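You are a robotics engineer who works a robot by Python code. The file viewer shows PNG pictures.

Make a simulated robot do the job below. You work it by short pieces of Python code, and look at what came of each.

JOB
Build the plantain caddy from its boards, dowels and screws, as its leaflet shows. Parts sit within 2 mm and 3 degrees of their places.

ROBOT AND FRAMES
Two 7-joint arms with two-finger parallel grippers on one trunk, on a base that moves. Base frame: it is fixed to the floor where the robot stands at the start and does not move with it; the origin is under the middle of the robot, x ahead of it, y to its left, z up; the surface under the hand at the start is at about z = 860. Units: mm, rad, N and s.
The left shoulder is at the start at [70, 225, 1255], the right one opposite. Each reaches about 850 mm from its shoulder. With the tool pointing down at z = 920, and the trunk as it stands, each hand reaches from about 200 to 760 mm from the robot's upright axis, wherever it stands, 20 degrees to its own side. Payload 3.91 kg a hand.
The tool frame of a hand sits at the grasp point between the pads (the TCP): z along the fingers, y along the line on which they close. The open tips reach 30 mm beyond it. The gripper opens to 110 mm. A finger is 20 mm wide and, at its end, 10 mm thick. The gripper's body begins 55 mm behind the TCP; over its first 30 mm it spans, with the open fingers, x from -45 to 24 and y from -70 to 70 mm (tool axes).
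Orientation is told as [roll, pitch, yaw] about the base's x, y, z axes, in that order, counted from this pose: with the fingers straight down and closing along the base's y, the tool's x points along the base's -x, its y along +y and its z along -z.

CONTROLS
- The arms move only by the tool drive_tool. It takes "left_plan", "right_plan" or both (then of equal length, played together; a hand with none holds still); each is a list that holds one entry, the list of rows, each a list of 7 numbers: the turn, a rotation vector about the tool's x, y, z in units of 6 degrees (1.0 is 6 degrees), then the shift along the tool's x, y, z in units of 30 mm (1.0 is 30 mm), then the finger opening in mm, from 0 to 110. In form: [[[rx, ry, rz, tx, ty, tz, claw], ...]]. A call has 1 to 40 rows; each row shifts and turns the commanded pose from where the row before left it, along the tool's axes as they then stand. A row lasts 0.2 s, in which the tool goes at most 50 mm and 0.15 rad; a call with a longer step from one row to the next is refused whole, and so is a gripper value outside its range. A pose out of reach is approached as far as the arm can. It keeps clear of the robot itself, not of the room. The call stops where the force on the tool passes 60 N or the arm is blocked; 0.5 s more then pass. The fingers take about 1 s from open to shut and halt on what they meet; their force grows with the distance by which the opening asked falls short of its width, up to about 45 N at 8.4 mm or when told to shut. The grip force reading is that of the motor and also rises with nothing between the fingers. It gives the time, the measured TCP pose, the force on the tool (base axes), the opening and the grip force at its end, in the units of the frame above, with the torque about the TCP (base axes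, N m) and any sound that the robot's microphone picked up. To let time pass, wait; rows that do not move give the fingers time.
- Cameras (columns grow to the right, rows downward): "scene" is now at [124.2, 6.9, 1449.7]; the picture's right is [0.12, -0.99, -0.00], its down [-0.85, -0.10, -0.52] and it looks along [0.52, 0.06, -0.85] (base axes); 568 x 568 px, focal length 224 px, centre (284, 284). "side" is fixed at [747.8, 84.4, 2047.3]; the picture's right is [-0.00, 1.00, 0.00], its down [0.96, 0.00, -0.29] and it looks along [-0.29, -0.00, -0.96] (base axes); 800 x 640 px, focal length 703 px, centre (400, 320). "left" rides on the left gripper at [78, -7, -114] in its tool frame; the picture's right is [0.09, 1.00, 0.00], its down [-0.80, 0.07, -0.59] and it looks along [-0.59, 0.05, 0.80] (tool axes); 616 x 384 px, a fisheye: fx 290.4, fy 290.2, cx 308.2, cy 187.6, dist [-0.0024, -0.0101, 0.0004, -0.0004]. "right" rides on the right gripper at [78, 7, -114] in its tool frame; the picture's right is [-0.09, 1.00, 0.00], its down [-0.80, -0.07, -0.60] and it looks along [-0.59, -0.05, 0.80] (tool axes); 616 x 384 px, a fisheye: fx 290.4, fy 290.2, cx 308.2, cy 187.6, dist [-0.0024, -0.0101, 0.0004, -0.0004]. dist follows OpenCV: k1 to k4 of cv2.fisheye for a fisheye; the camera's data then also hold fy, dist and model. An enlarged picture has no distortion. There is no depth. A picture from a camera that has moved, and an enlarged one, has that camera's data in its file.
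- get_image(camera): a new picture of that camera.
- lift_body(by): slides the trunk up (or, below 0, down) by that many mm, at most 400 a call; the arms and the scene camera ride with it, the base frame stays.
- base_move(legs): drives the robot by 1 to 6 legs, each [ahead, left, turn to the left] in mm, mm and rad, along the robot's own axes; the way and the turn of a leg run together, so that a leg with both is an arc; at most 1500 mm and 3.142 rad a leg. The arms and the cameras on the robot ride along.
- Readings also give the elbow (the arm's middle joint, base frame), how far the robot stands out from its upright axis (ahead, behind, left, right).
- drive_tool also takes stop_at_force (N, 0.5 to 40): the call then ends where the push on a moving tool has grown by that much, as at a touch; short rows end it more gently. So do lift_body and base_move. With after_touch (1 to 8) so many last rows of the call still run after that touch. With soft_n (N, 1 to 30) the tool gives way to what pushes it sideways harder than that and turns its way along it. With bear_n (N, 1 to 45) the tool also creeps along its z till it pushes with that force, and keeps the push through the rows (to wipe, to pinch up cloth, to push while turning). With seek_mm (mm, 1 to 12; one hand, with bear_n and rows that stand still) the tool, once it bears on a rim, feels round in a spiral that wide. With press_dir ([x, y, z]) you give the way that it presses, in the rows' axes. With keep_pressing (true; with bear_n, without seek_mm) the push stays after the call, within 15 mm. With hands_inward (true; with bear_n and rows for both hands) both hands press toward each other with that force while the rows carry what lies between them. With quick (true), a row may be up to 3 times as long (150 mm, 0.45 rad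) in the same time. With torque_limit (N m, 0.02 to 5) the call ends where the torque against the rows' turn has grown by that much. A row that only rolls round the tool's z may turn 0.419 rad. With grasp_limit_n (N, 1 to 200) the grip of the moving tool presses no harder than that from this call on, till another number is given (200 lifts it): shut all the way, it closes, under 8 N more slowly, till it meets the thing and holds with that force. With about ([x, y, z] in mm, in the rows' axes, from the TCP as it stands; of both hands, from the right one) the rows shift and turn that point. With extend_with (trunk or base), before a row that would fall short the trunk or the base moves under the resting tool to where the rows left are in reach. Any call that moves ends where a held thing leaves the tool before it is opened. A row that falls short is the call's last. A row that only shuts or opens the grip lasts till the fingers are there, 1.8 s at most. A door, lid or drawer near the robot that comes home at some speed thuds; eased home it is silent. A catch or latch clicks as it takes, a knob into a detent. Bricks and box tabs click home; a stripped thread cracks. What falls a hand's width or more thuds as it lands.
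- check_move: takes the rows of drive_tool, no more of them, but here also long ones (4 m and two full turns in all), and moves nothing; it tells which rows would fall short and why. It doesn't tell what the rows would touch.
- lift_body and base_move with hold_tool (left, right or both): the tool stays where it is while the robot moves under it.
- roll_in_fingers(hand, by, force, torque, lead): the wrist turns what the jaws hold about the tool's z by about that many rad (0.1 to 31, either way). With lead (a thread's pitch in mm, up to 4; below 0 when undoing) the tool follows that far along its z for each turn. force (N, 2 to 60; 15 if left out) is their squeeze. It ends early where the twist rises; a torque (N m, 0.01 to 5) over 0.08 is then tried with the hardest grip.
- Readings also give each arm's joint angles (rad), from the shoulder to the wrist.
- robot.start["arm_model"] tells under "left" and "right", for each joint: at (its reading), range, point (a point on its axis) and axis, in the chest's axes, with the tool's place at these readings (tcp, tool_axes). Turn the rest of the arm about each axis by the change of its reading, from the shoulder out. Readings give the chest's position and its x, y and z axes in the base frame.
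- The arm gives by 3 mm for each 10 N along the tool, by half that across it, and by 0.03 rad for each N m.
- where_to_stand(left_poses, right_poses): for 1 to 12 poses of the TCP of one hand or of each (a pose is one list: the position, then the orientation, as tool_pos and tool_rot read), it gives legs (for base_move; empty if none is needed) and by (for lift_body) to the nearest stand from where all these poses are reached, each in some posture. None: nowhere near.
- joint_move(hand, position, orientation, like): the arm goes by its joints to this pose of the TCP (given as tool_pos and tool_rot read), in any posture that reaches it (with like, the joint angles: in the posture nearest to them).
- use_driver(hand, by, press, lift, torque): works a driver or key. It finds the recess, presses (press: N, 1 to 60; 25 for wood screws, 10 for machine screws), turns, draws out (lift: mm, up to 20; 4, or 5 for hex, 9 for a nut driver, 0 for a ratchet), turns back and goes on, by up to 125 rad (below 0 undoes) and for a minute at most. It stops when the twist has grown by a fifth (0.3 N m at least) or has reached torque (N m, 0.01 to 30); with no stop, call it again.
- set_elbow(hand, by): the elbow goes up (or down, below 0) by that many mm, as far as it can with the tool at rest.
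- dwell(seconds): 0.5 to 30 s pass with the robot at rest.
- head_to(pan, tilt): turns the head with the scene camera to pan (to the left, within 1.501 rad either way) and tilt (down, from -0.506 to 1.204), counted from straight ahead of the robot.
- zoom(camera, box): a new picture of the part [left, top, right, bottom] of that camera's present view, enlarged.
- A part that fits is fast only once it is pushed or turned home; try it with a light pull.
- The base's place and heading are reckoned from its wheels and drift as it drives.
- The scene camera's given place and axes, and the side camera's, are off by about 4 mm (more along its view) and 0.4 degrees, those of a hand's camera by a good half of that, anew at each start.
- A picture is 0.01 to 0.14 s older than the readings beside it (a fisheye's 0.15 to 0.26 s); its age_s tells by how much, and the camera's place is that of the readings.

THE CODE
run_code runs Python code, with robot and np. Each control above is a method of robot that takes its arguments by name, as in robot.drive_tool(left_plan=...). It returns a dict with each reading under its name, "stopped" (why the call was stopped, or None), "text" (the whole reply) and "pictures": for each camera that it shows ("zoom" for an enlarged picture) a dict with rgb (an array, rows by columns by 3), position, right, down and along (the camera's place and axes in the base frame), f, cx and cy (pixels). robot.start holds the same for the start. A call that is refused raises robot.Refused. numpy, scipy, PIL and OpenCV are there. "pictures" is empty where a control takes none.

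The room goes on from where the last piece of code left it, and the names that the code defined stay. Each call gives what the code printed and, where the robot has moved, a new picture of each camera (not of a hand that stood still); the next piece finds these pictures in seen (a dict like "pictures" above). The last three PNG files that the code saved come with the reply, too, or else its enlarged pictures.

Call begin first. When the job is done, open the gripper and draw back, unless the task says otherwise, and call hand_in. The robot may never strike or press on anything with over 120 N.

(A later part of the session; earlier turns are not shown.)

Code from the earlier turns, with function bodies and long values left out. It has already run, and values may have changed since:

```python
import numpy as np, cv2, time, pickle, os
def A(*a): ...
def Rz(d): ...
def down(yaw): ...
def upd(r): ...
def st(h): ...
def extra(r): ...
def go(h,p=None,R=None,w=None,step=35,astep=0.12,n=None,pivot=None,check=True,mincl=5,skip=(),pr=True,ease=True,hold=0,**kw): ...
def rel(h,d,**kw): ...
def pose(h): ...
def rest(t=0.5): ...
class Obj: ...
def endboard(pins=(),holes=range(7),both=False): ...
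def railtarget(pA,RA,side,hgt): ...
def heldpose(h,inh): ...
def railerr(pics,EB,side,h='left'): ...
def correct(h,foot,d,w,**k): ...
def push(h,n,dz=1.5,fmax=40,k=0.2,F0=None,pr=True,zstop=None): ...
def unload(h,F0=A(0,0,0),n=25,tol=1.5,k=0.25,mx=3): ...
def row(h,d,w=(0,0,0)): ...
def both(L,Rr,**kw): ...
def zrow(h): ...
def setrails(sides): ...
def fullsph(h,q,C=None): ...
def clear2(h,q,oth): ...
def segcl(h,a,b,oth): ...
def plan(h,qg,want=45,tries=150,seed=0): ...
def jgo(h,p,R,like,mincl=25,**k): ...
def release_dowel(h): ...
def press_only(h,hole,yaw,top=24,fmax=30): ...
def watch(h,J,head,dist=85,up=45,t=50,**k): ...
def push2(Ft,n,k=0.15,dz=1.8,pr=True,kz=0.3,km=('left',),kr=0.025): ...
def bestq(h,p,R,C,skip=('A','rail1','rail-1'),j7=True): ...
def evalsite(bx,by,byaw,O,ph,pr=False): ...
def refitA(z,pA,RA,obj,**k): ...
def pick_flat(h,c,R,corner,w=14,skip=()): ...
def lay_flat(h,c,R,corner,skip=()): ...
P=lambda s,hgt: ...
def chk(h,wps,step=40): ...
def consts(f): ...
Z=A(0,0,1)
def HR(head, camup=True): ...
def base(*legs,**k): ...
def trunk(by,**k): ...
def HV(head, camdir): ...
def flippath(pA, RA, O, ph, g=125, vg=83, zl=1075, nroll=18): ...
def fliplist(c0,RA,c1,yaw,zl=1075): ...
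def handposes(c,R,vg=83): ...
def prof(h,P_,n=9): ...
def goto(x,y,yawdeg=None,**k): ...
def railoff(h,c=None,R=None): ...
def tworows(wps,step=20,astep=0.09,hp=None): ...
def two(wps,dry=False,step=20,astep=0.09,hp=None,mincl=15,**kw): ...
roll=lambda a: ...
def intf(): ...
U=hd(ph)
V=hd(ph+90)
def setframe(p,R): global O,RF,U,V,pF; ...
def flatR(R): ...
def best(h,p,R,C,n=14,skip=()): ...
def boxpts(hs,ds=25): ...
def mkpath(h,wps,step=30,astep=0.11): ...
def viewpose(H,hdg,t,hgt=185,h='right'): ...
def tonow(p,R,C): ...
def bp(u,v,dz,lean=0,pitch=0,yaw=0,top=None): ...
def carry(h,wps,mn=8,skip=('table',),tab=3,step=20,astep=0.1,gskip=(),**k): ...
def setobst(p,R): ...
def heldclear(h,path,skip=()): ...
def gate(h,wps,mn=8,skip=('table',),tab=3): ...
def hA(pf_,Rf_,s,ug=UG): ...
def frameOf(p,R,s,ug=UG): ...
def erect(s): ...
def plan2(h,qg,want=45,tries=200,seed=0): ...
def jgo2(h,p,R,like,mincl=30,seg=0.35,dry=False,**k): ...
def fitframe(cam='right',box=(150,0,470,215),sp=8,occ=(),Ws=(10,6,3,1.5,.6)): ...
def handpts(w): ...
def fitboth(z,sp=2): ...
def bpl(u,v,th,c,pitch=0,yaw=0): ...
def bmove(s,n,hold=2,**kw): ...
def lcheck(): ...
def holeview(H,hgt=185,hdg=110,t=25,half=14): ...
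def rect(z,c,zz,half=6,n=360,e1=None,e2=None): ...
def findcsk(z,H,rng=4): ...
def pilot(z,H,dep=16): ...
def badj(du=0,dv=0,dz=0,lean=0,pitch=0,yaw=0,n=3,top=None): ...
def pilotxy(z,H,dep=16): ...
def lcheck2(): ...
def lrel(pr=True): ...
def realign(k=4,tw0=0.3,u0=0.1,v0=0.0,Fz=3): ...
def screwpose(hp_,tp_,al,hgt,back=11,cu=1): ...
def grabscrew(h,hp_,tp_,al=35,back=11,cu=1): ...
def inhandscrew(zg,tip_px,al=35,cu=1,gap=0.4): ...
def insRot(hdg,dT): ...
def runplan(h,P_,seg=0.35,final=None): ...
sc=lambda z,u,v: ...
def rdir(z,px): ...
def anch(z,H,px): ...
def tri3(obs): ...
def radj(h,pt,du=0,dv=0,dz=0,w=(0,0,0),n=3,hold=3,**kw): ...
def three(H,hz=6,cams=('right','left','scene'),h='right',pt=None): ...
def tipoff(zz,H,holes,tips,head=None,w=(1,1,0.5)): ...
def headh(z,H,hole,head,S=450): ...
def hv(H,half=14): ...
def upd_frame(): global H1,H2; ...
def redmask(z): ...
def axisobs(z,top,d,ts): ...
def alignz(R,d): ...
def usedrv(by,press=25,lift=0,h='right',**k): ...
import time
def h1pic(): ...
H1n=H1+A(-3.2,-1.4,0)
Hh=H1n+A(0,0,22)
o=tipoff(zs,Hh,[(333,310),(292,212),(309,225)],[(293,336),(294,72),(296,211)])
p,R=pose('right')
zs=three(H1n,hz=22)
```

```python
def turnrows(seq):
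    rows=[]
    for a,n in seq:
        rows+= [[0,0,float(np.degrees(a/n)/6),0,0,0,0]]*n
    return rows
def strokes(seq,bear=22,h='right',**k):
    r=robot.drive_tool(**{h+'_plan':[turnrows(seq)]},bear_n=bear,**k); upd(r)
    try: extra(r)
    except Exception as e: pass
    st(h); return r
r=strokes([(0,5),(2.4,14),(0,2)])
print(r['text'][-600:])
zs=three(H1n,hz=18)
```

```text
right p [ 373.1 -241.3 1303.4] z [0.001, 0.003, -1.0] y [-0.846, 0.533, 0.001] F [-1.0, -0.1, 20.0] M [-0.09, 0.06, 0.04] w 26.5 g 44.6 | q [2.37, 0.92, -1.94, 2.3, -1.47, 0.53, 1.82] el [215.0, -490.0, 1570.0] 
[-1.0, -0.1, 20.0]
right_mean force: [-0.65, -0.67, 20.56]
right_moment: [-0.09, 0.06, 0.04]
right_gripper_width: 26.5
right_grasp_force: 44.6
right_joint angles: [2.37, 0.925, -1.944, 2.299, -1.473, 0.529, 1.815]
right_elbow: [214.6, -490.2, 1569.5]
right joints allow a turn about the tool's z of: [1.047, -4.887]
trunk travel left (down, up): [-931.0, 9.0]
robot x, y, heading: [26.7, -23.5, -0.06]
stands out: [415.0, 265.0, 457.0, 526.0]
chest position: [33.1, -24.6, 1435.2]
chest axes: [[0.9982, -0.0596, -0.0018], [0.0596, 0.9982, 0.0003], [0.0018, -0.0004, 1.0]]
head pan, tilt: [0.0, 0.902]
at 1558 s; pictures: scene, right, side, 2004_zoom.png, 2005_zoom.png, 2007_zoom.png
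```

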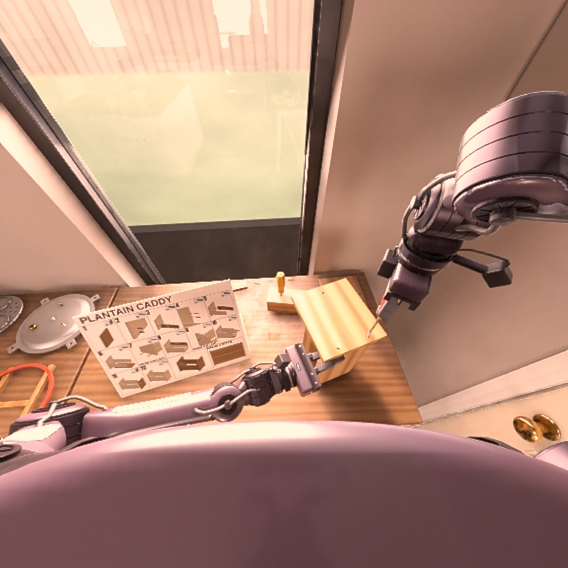

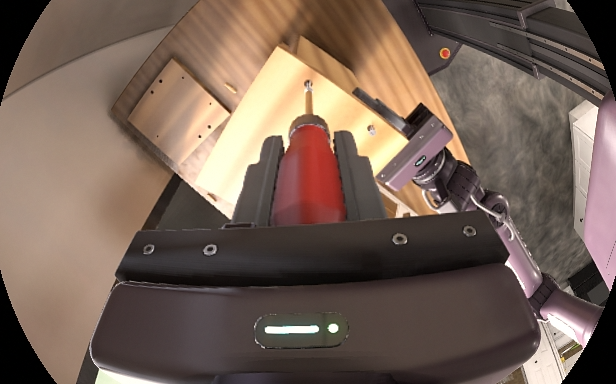

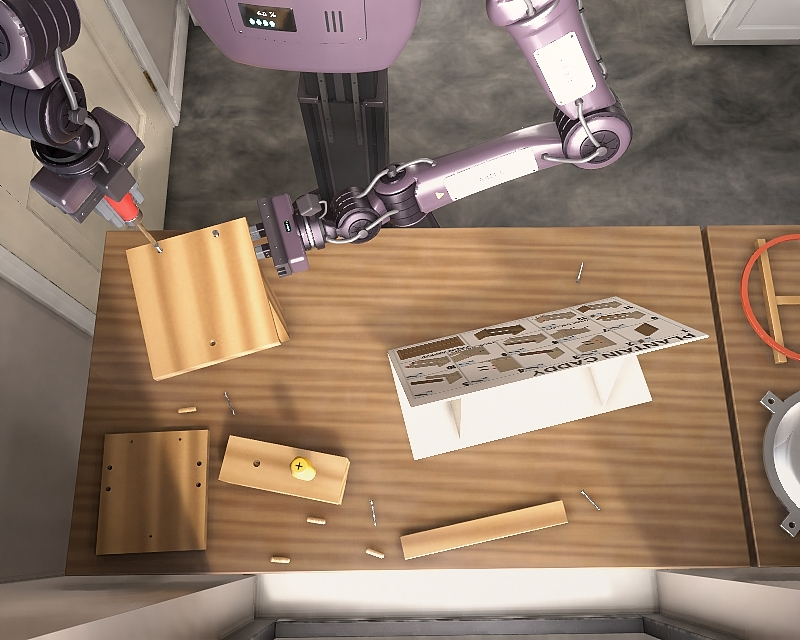

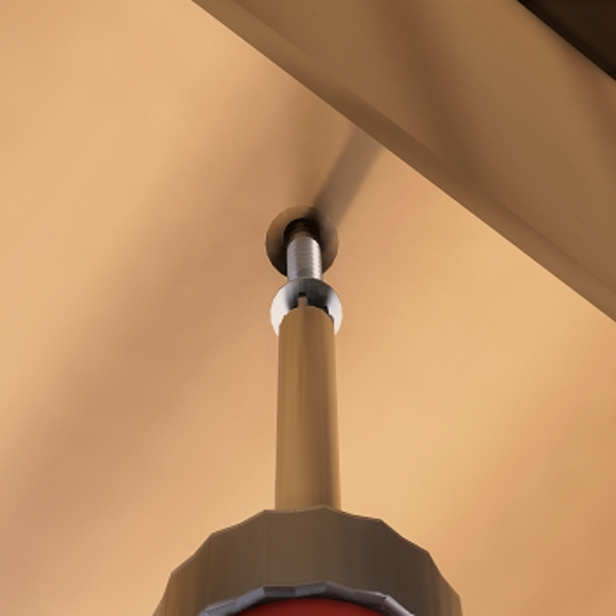

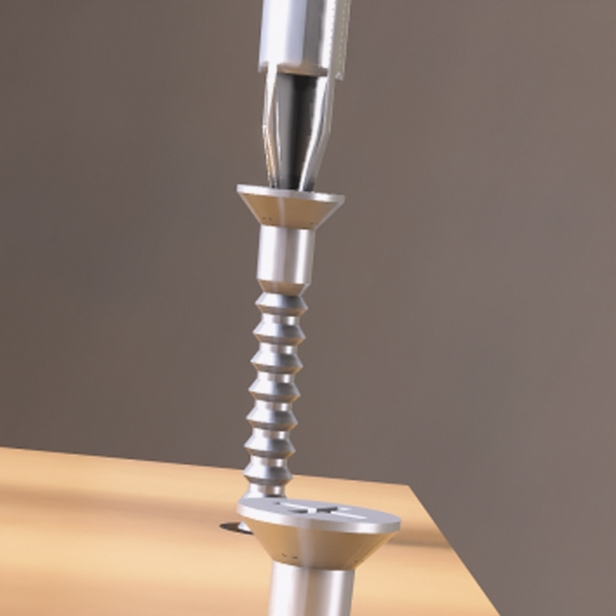

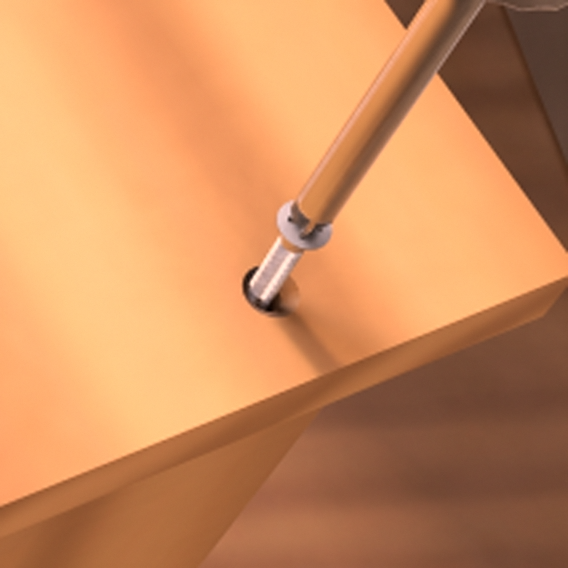

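```python
t0=time.time()
for k in range(3):
    r=strokes([(-3.3,9),(3.3,10),(-3.3,9),(3.3,10),(0,1)],bear=24)
    if r['stopped']: break
print(time.time()-t0)
x=lrel()
zs=three(H1n,hz=14)
```

```text
right p [ 372.3 -239.2 1301. ] z [0.005, -0.005, -1.0] y [-0.845, 0.535, -0.007] F [0.3, -0.2, 21.6] M [-0.15, 0.09, 0.15] w 26.5 g 44.2 | q [2.33, 0.92, -1.91, 2.3, -1.49, 0.51, 1.82] el [218.0, -489.0, 1565.0] 
right p [ 372.4 -240.3 1299.7] z [0.005, -0.002, -1.0] y [-0.847, 0.531, -0.005] F [-1.0, -0.4, 21.9] M [-0.23, 0.07, 0.15] w 26.5 g 44.8 | q [2.33, 0.93, -1.9, 2.3, -1.49, 0.51, 1.82] el [221.0, -492.0, 1562.0] 
right p [ 373.3 -239.6 1298.8] z [0.006, -0.0, -1.0] y [-0.849, 0.528, -0.005] F [-0.5, -1.8, 22.1] M [-0.16, 0.11, 0.19] w 26.5 g 44.5 | q [2.31, 0.93, -1.9, 2.3, -1.49, 0.5, 1.82] el [220.0, -493.0, 1561.0] 
69.52457237243652
L top [1.28 1.02 0.21] foot [ 3.01 -0.34] twist -0.29 | frame [ 359.47 -202.56 1130.71] 17.72 F [1.3, -0.6, 1.1]
at 1583 s; pictures: scene, right, side, 2013_zoom.png, 2014_zoom.png, 2016_zoom.png
```

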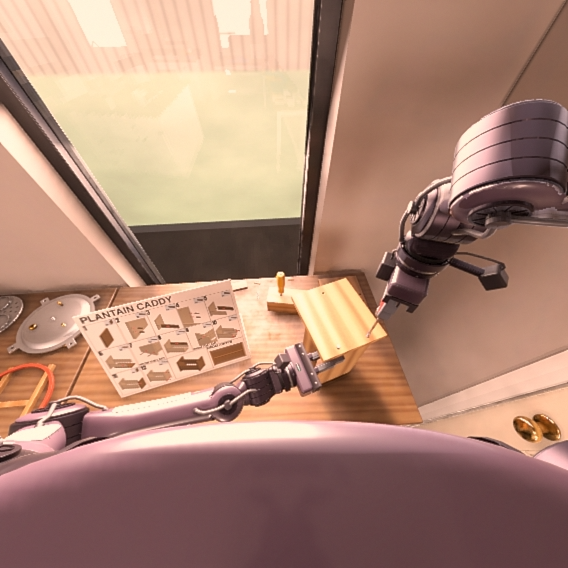

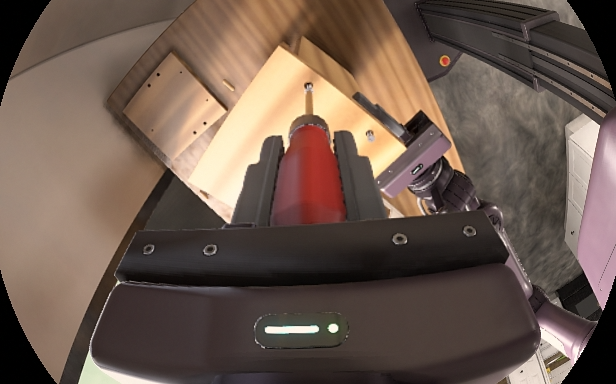

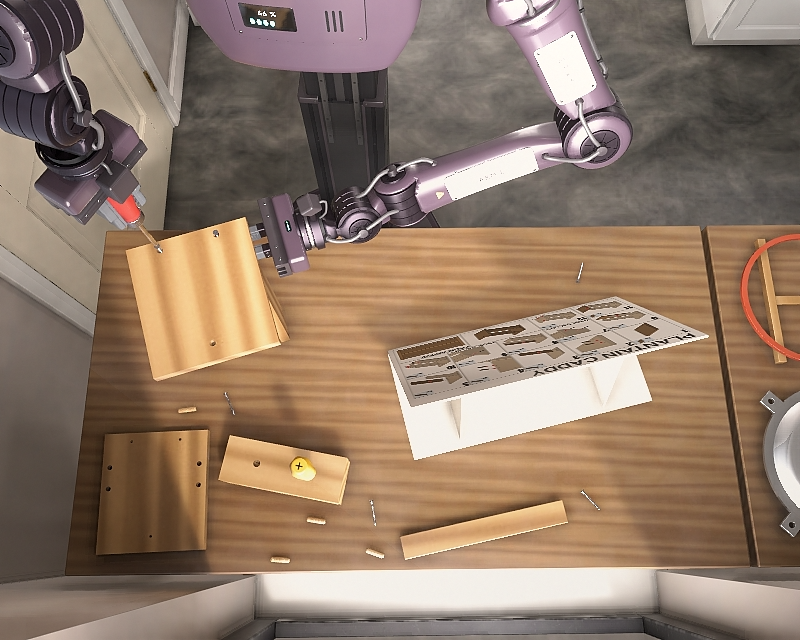

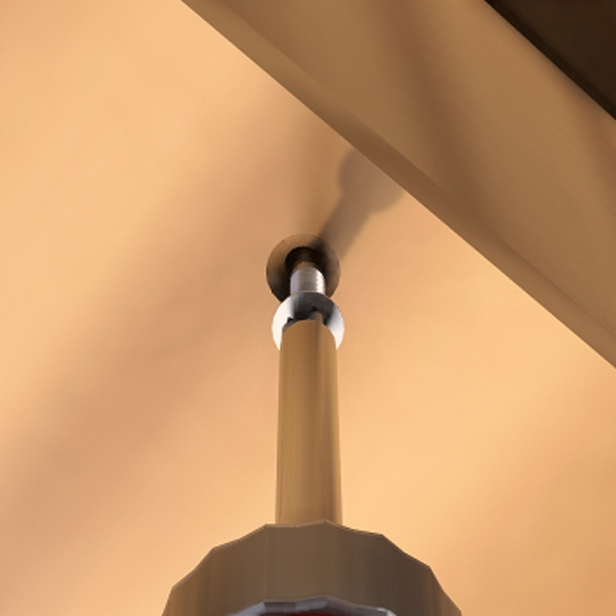

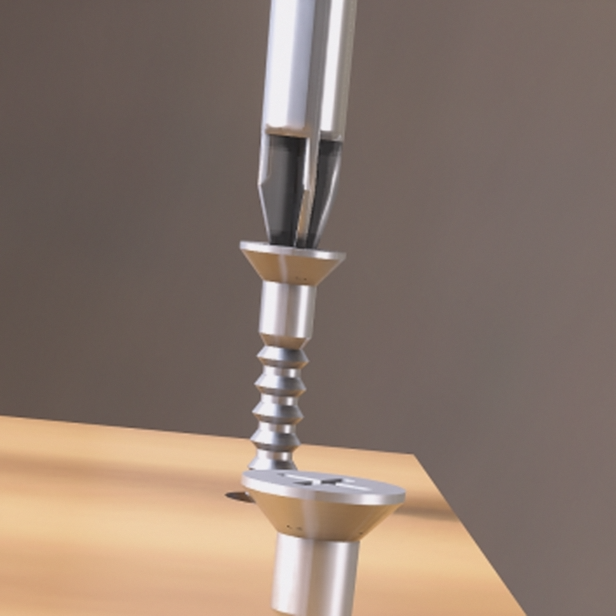

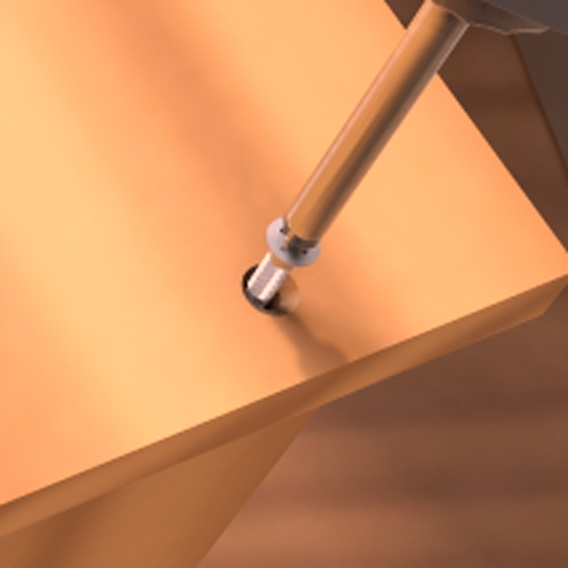

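```python
SEQ=[(-3.3,9),(3.3,10),(-3.3,9),(3.3,10),(0,1)]
for k in range(5):
    r=strokes(SEQ,bear=25)
    if r['stopped']: break
x=lrel()
zs=three(H1n,hz=6)
```

```text
right p [ 371.8 -239.  1294.3] z [0.004, 0.001, -1.0] y [-0.846, 0.533, -0.003] F [-0.6, -1.4, 22.7] M [-0.1, 0.01, 0.2] w 26.5 g 44.9 | q [2.31, 0.94, -1.9, 2.31, -1.49, 0.49, 1.82] el [220.0, -491.0, 1559.0] 
right p [ 372.2 -240.1 1292.6] z [0.004, -0.005, -1.0] y [-0.847, 0.531, -0.006] F [-0.8, -2.0, 21.4] M [-0.2, 0.13, 0.26] w 26.5 g 44.9 | q [2.3, 0.93, -1.9, 2.31, -1.49, 0.48, 1.82] el [224.0, -491.0, 1557.0] 
right p [ 371.  -240.7 1290.3] z [0.003, 0.001, -1.0] y [-0.847, 0.532, -0.002] F [-0.2, -1.4, 23.9] M [-0.18, 0.12, 0.3] w 26.5 g 44.5 | q [2.28, 0.94, -1.89, 2.31, -1.49, 0.48, 1.82] el [222.0, -490.0, 1557.0] 
right p [ 371.4 -239.8 1288.5] z [0.004, -0.003, -1.0] y [-0.847, 0.531, -0.005] F [-1.3, -1.7, 23.7] M [-0.2, 0.14, 0.35] w 26.5 g 44.8 | q [2.27, 0.93, -1.89, 2.31, -1.5, 0.47, 1.83] el [226.0, -491.0, 1557.0] 
right p [ 371.2 -241.  1285. ] z [0.008, -0.0, -1.0] y [-0.848, 0.529, -0.007] F [-1.3, -0.9, 22.2] M [-0.1, 0.07, 0.39] w 26.4 g 44.9 | q [2.26, 0.94, -1.89, 2.31, -1.49, 0.46, 1.82] el [222.0, -493.0, 1555.0] 
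L top [1.21 1.25 0.42] foot [ 2.84 -0.23] twist -0.36 | frame [ 359.44 -202.86 1129.63] 17.69 F [0.8, 1.1, -0.8]
at 1624 s; pictures: scene, right, side, 2024_zoom.png, 2025_zoom.png, 2027_zoom.png
```

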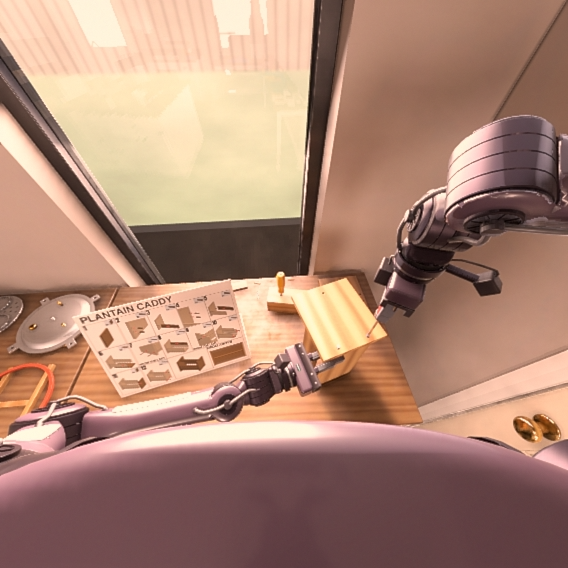

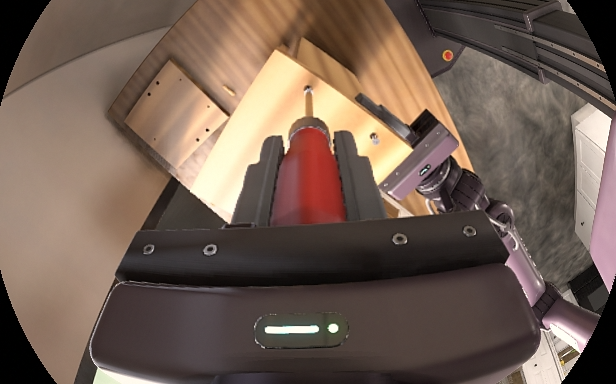

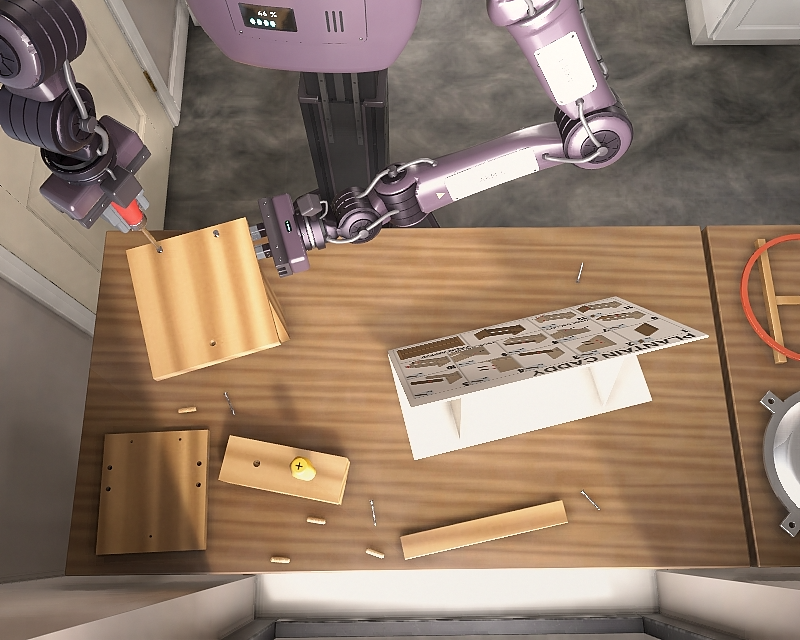

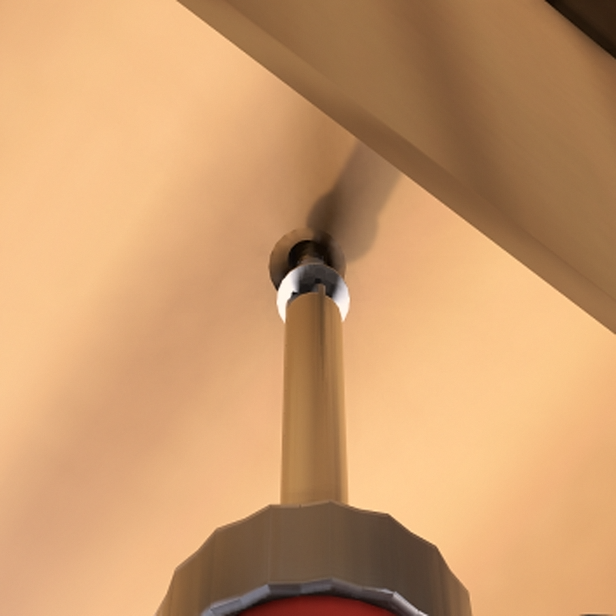

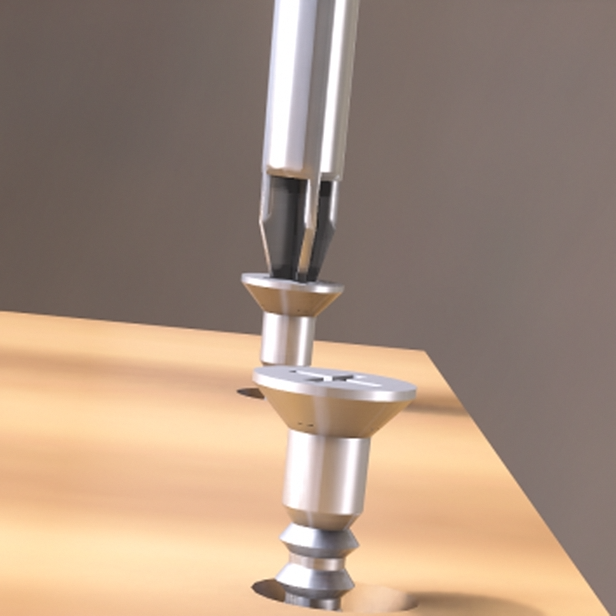

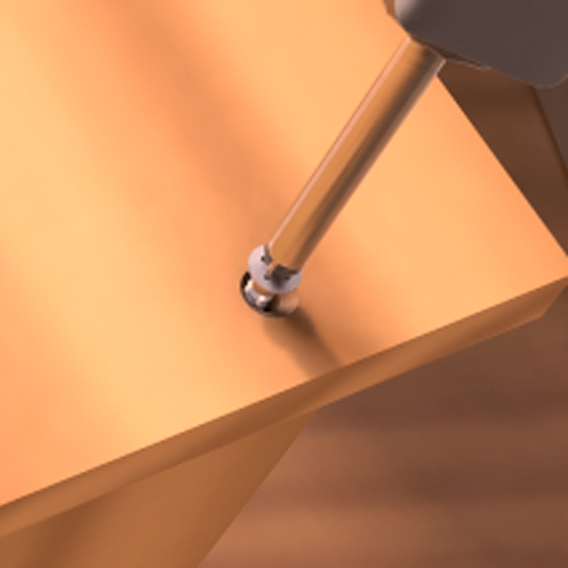

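```python
for k in range(2):
    r=strokes(SEQ,bear=25)
    if r['stopped']: break
x=lrel()
zs=three(H1n,hz=3)
```

```text
right p [ 371.8 -241.1 1283.5] z [0.001, 0.001, -1.0] y [-0.852, 0.524, -0.0] F [-1.2, -1.4, 23.0] M [-0.12, 0.13, 0.44] w 26.4 g 45.0 | q [2.25, 0.94, -1.88, 2.31, -1.49, 0.45, 1.82] el [225.0, -490.0, 1552.0] 
right p [ 373.2 -239.3 1282.2] z [0.001, -0.003, -1.0] y [-0.854, 0.52, -0.002] F [-1.0, -2.3, 21.9] M [-0.19, 0.14, 0.49] w 26.4 g 44.5 | q [2.24, 0.94, -1.88, 2.31, -1.5, 0.44, 1.82] el [227.0, -492.0, 1552.0] 
L top [1.14 0.92 0.52] foot [ 2.82 -0.56] twist -0.44 | frame [ 358.75 -202.13 1129.25] 17.54 F [2.1, 1.7, 0.2]
at 1641 s; pictures: scene, right, side, 2032_zoom.png, 2033_zoom.png, 2035_zoom.png
```

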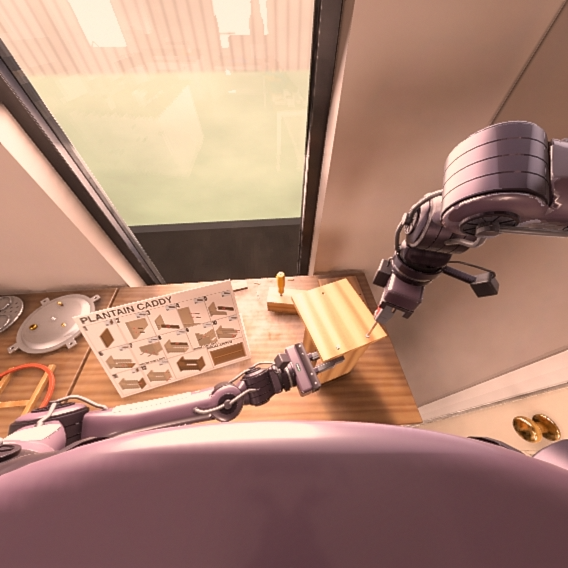

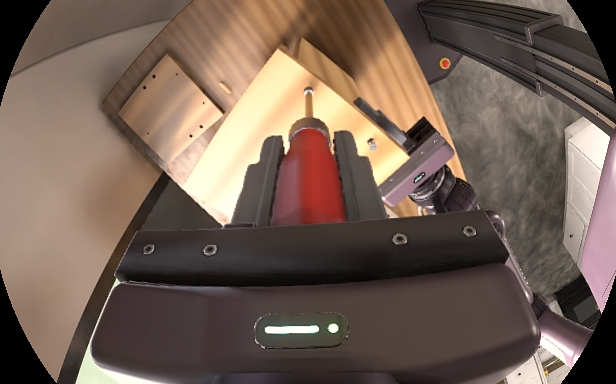

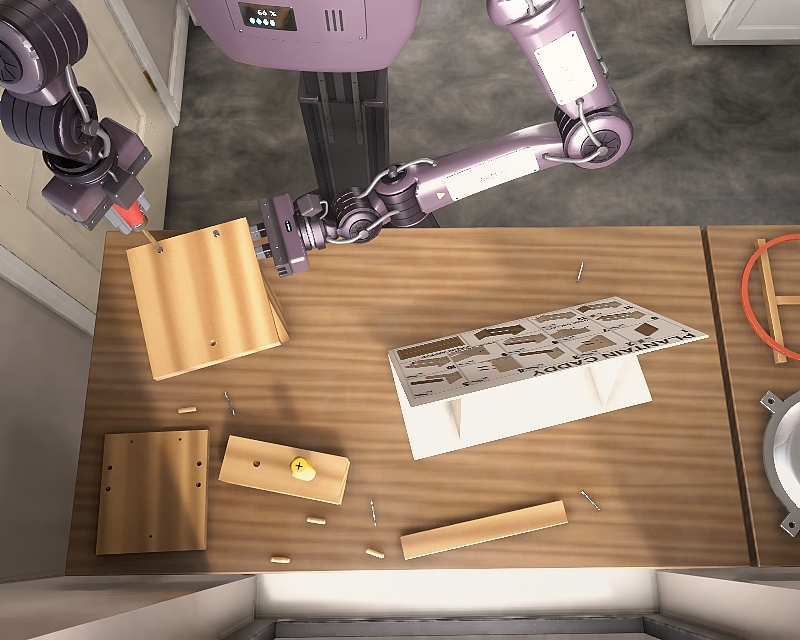

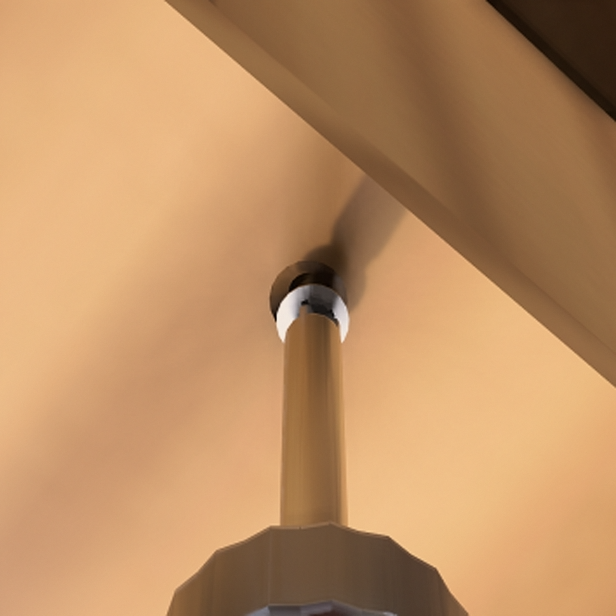

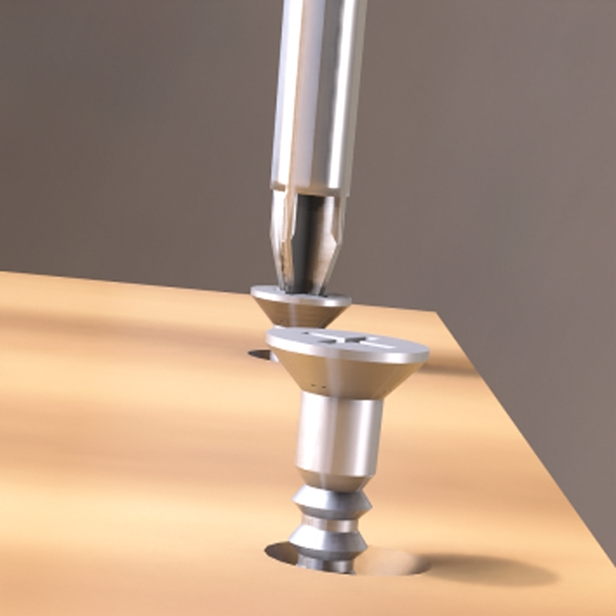

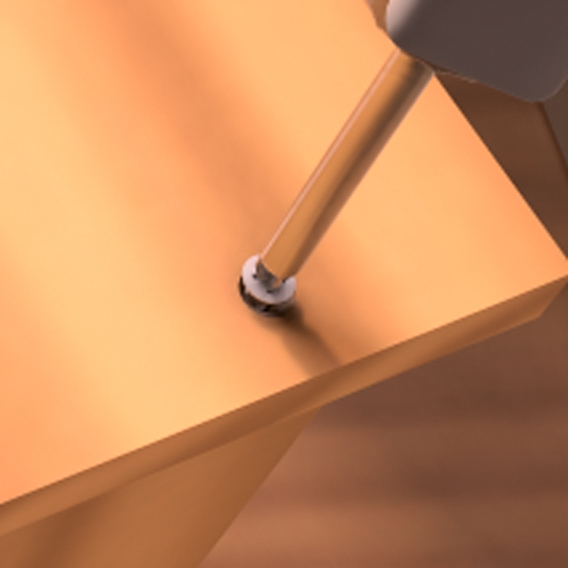

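```python
r=strokes([(-1.6,5),(0,2)],bear=8)
t0=time.time()
r=usedrv(30,press=25,lift=0); print(time.time()-t0, r['clock'])
print(r['text'][-200:])
x=lrel()
zs=three(H1n,hz=3)
```

```text
right p [ 371.7 -240.3 1282.3] z [-0.0, 0.004, -1.0] y [-0.516, -0.857, -0.003] F [0.5, -0.9, 12.6] M [-0.05, 0.02, 0.0] w 26.5 g 45.2 | q [2.26, 0.94, -1.9, 2.31, -1.48, 0.45, 0.23] el [226.0, -496.0, 1553.0] 
  >> turned: 8.744 / stopped: it turns freely and follows no thread
right p [ 369.  -250.  1280.8] z [-0.037, 0.014, -0.999] y [-0.452, 0.892, 0.029] F [0.5, -0.1, 3.3] M [0.08, -0.03, 0.03] w 26.4 g 45.2 | q [2.29, 0.96, -1.95, 2.3, -1.48, 0.48, 2.32] el [216.0, -497.0, 1555.0] | STOP it turns freely and follows no thread
114.5338864326477 1673.1
3.9, -25.2, 1436.1]
chest axes: [[0.9982, -0.0595, -0.0025], [0.0595, 0.9982, 0.0005], [0.0025, -0.0006, 1.0]]
head pan, tilt: [0.0, 0.902]
turned: 8.744
stopped: it turns freely and follows no thread
L top [1.33 0.6  0.59] foot [ 2.59 -0.84] twist -0.06 | frame [ 358.51 -202.49 1128.8 ] 17.32 F [-1.9, -0.1, 0.2]
at 1673 s; pictures: scene, right, side, 2040_zoom.png, 2041_zoom.png, 2043_zoom.png
```

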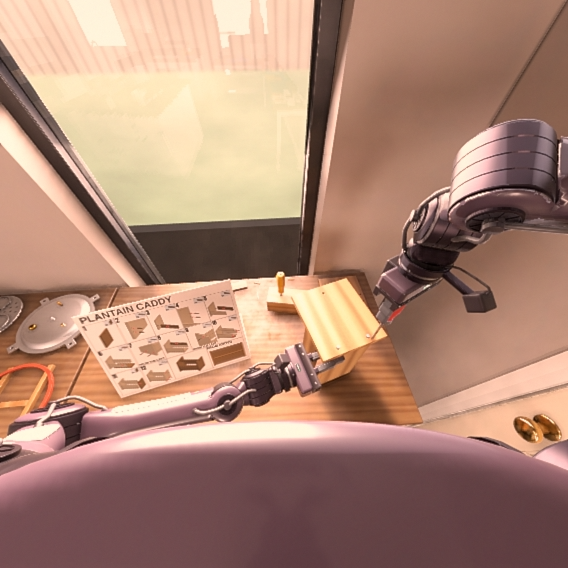

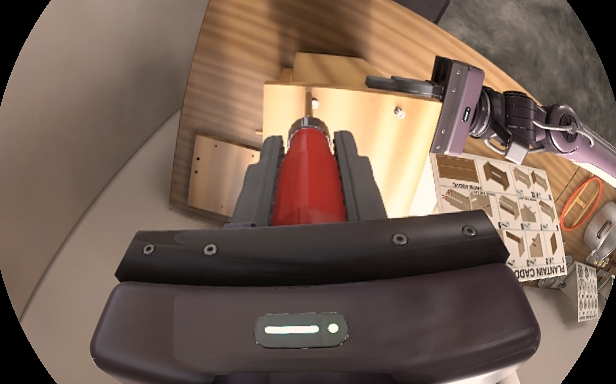

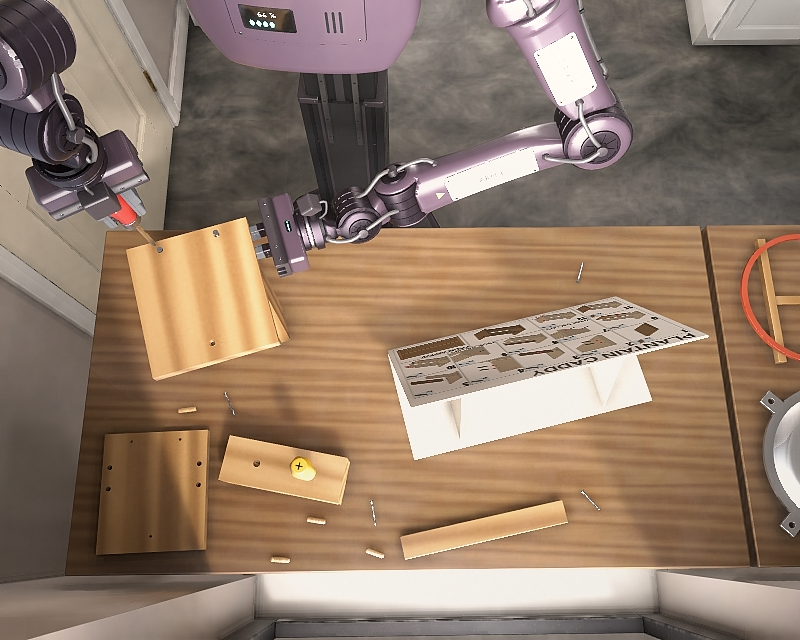

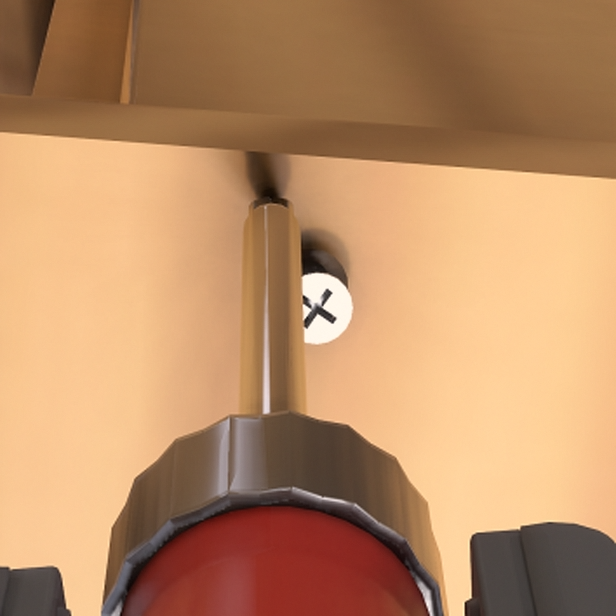

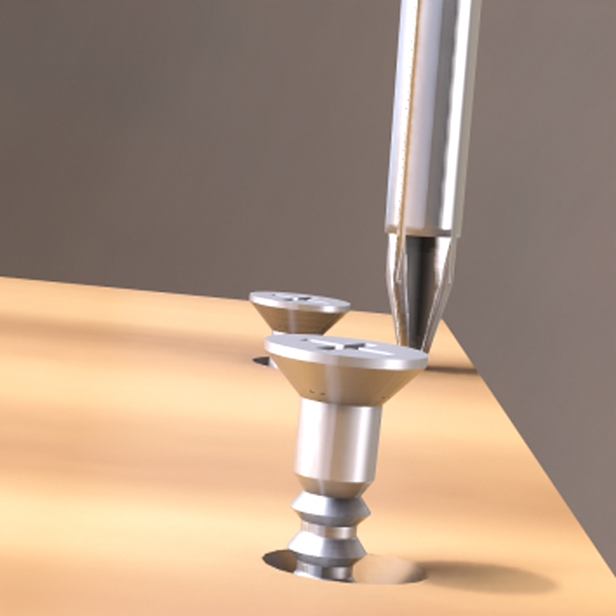

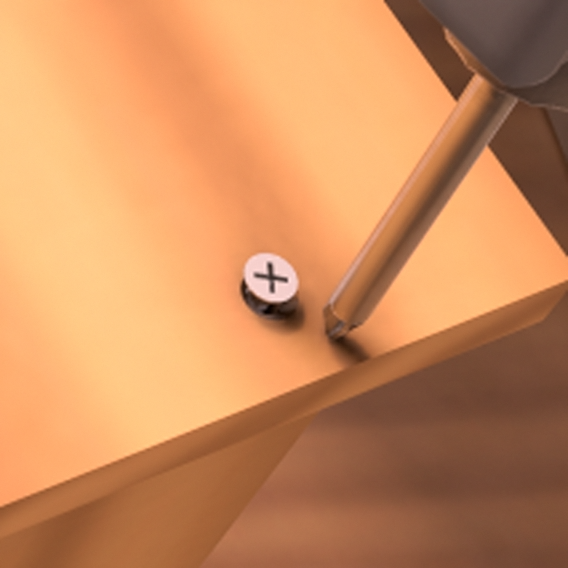

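```python
DT=A(0,0,135)
p,R=pose('right')
go('right',p+Z*14,R,n=3,check=False,pr=False)
go('right',A(371.6,-240.6,1293),down(110),n=10,check=False,pr=False)
go('right',A(371.6,-240.6,1293),down(190),n=12,check=False,pr=False)
r=robot.set_elbow(hand='right',by=60); upd(r)
go('right',A(371.6,-240.6,1289),down(190),n=3,hold=2,check=False)
rest(0.6)
zs=three(H1n,hz=4)
```

```text
right p [ 372.3 -242.1 1290. ] z [0.001, 0.001, -1.0] y [0.176, -0.984, -0.001] F [-0.5, -0.4, -0.4] M [-0.02, 0.01, -0.02] w 26.4 g 44.8 | q [2.8, 0.7, -2.49, 2.35, -1.01, 0.62, -0.4] el [170.0, -447.0, 1654.0]
at 1682 s; pictures: scene, right, left, side, 2051_zoom.png, 2052_zoom.png, 2054_zoom.png
```

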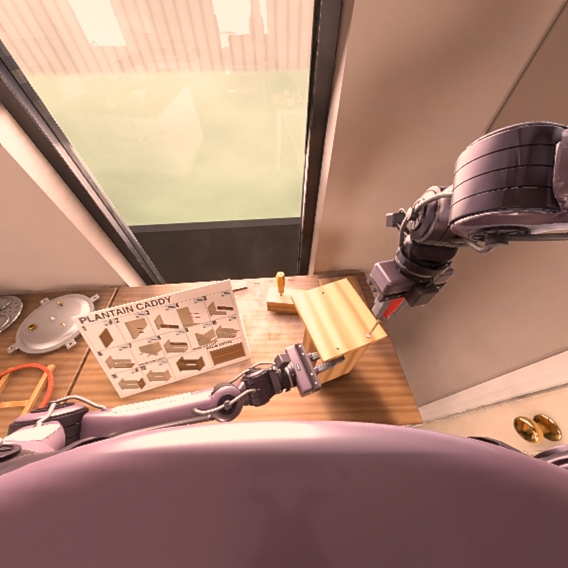

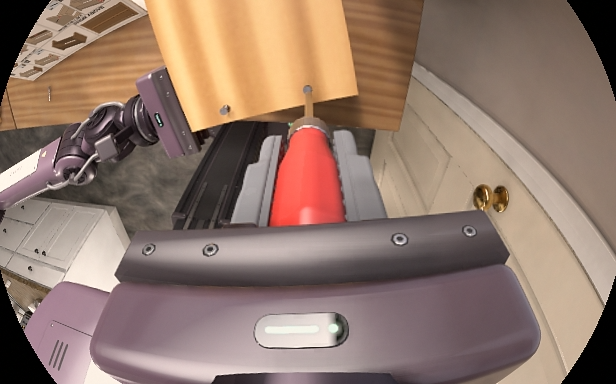

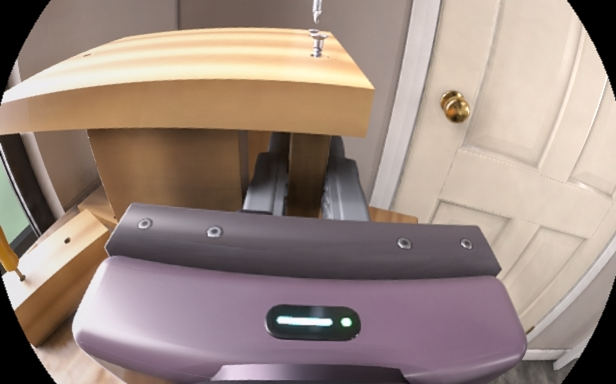

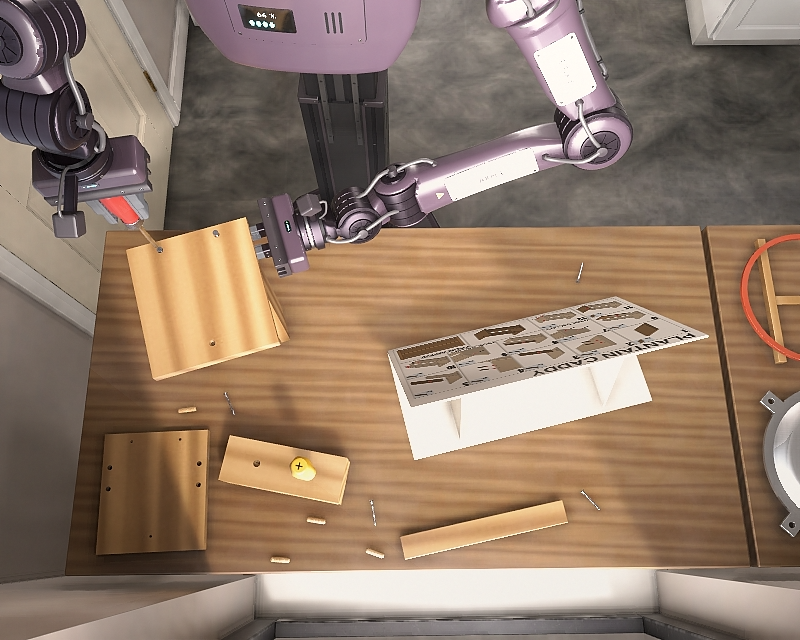

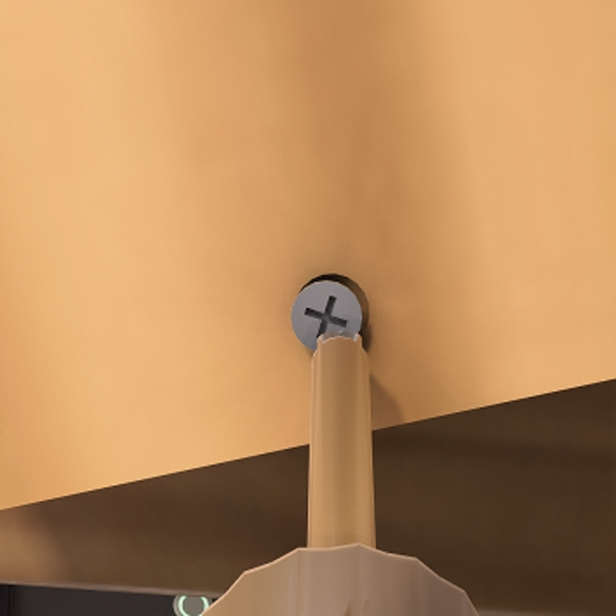

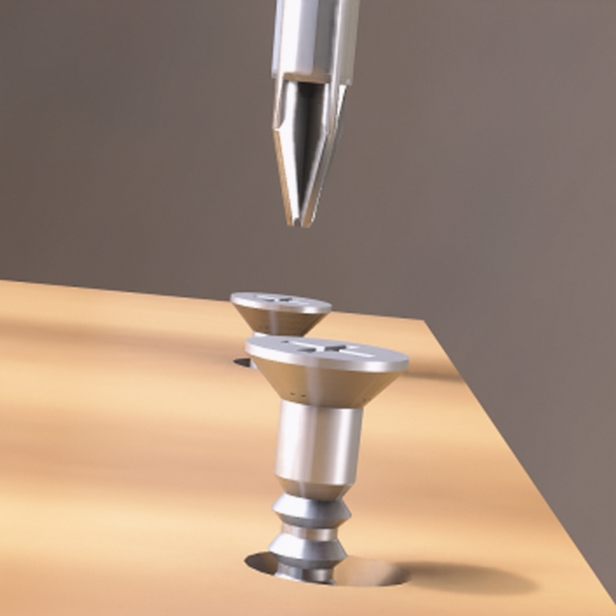

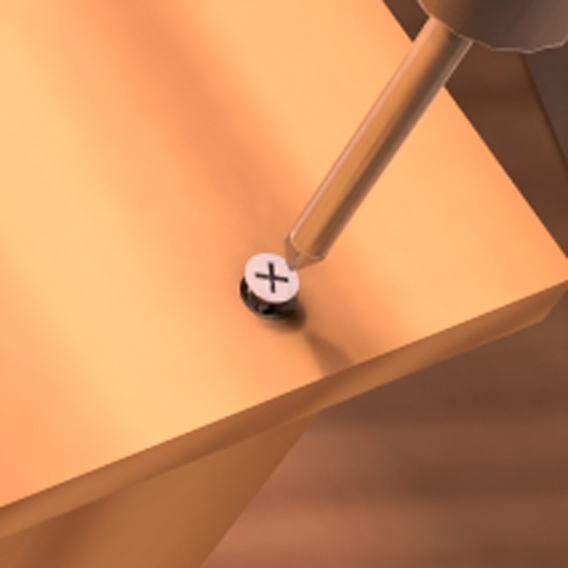

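```python
o=tipoff(zs,H1n+Z*4,[(326,317),(281,299),(271,278)],[(340,331),(299,226),(293,267)])
def seatbit(o,turn=1.6,bear=7,h='right'):
    rel(h,-U*o[0]-V*o[1]+Z*(1.5-o[2]),n=3,hold=2,check=False,pr=False)
    rel(h,Z*(-5.0),n=5,hold=1,check=False,stop_at_force=4)
    r=strokes([(0,2),(turn,14),(0,2)],bear=bear,h=h)
seatbit(o)
zs=three(H1n,hz=4)
```

```text
tip [-0.77 -1.43  4.67] [0.35, 0.27, 0.34]
tip (first two) [-0.68 -1.5   4.76] [0.29, 0.29]
  >> stopped in row 5 (right hand): the force on the tool changed by as much as was asked; the commanded pose now lies on the row's line, as far along as the tool got
right p [ 373.5 -240.4 1284.6] z [-0.003, -0.004, -1.0] y [0.177, -0.984, 0.003] F [-0.1, -0.1, -0.5] M [-0.08, 0.08, -0.02] w 26.5 g 44.9 | q [2.65, 0.79, -2.33, 2.34, -1.17, 0.57, -0.43] el [194.0, -461.0, 1627.0] | STOP stopped in row 5 (right hand): the force on the tool changed by as much as was asked; the commanded pose now lies on the row's line, as far along as the tool got
right p [ 372.3 -240.8 1281.3] z [-0.002, 0.001, -1.0] y [-0.988, -0.152, 0.002] F [-1.4, -0.5, 1.6] M [-0.12, 0.09, 0.4] w 26.4 g 45.1 | q [2.5, 0.87, -2.17, 2.33, -1.31, 0.52, 1.14] el [204.0, -477.0, 1593.0]
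at 1688 s; pictures: scene, right, side, 2059_zoom.png, 2060_zoom.png, 2062_zoom.png
```

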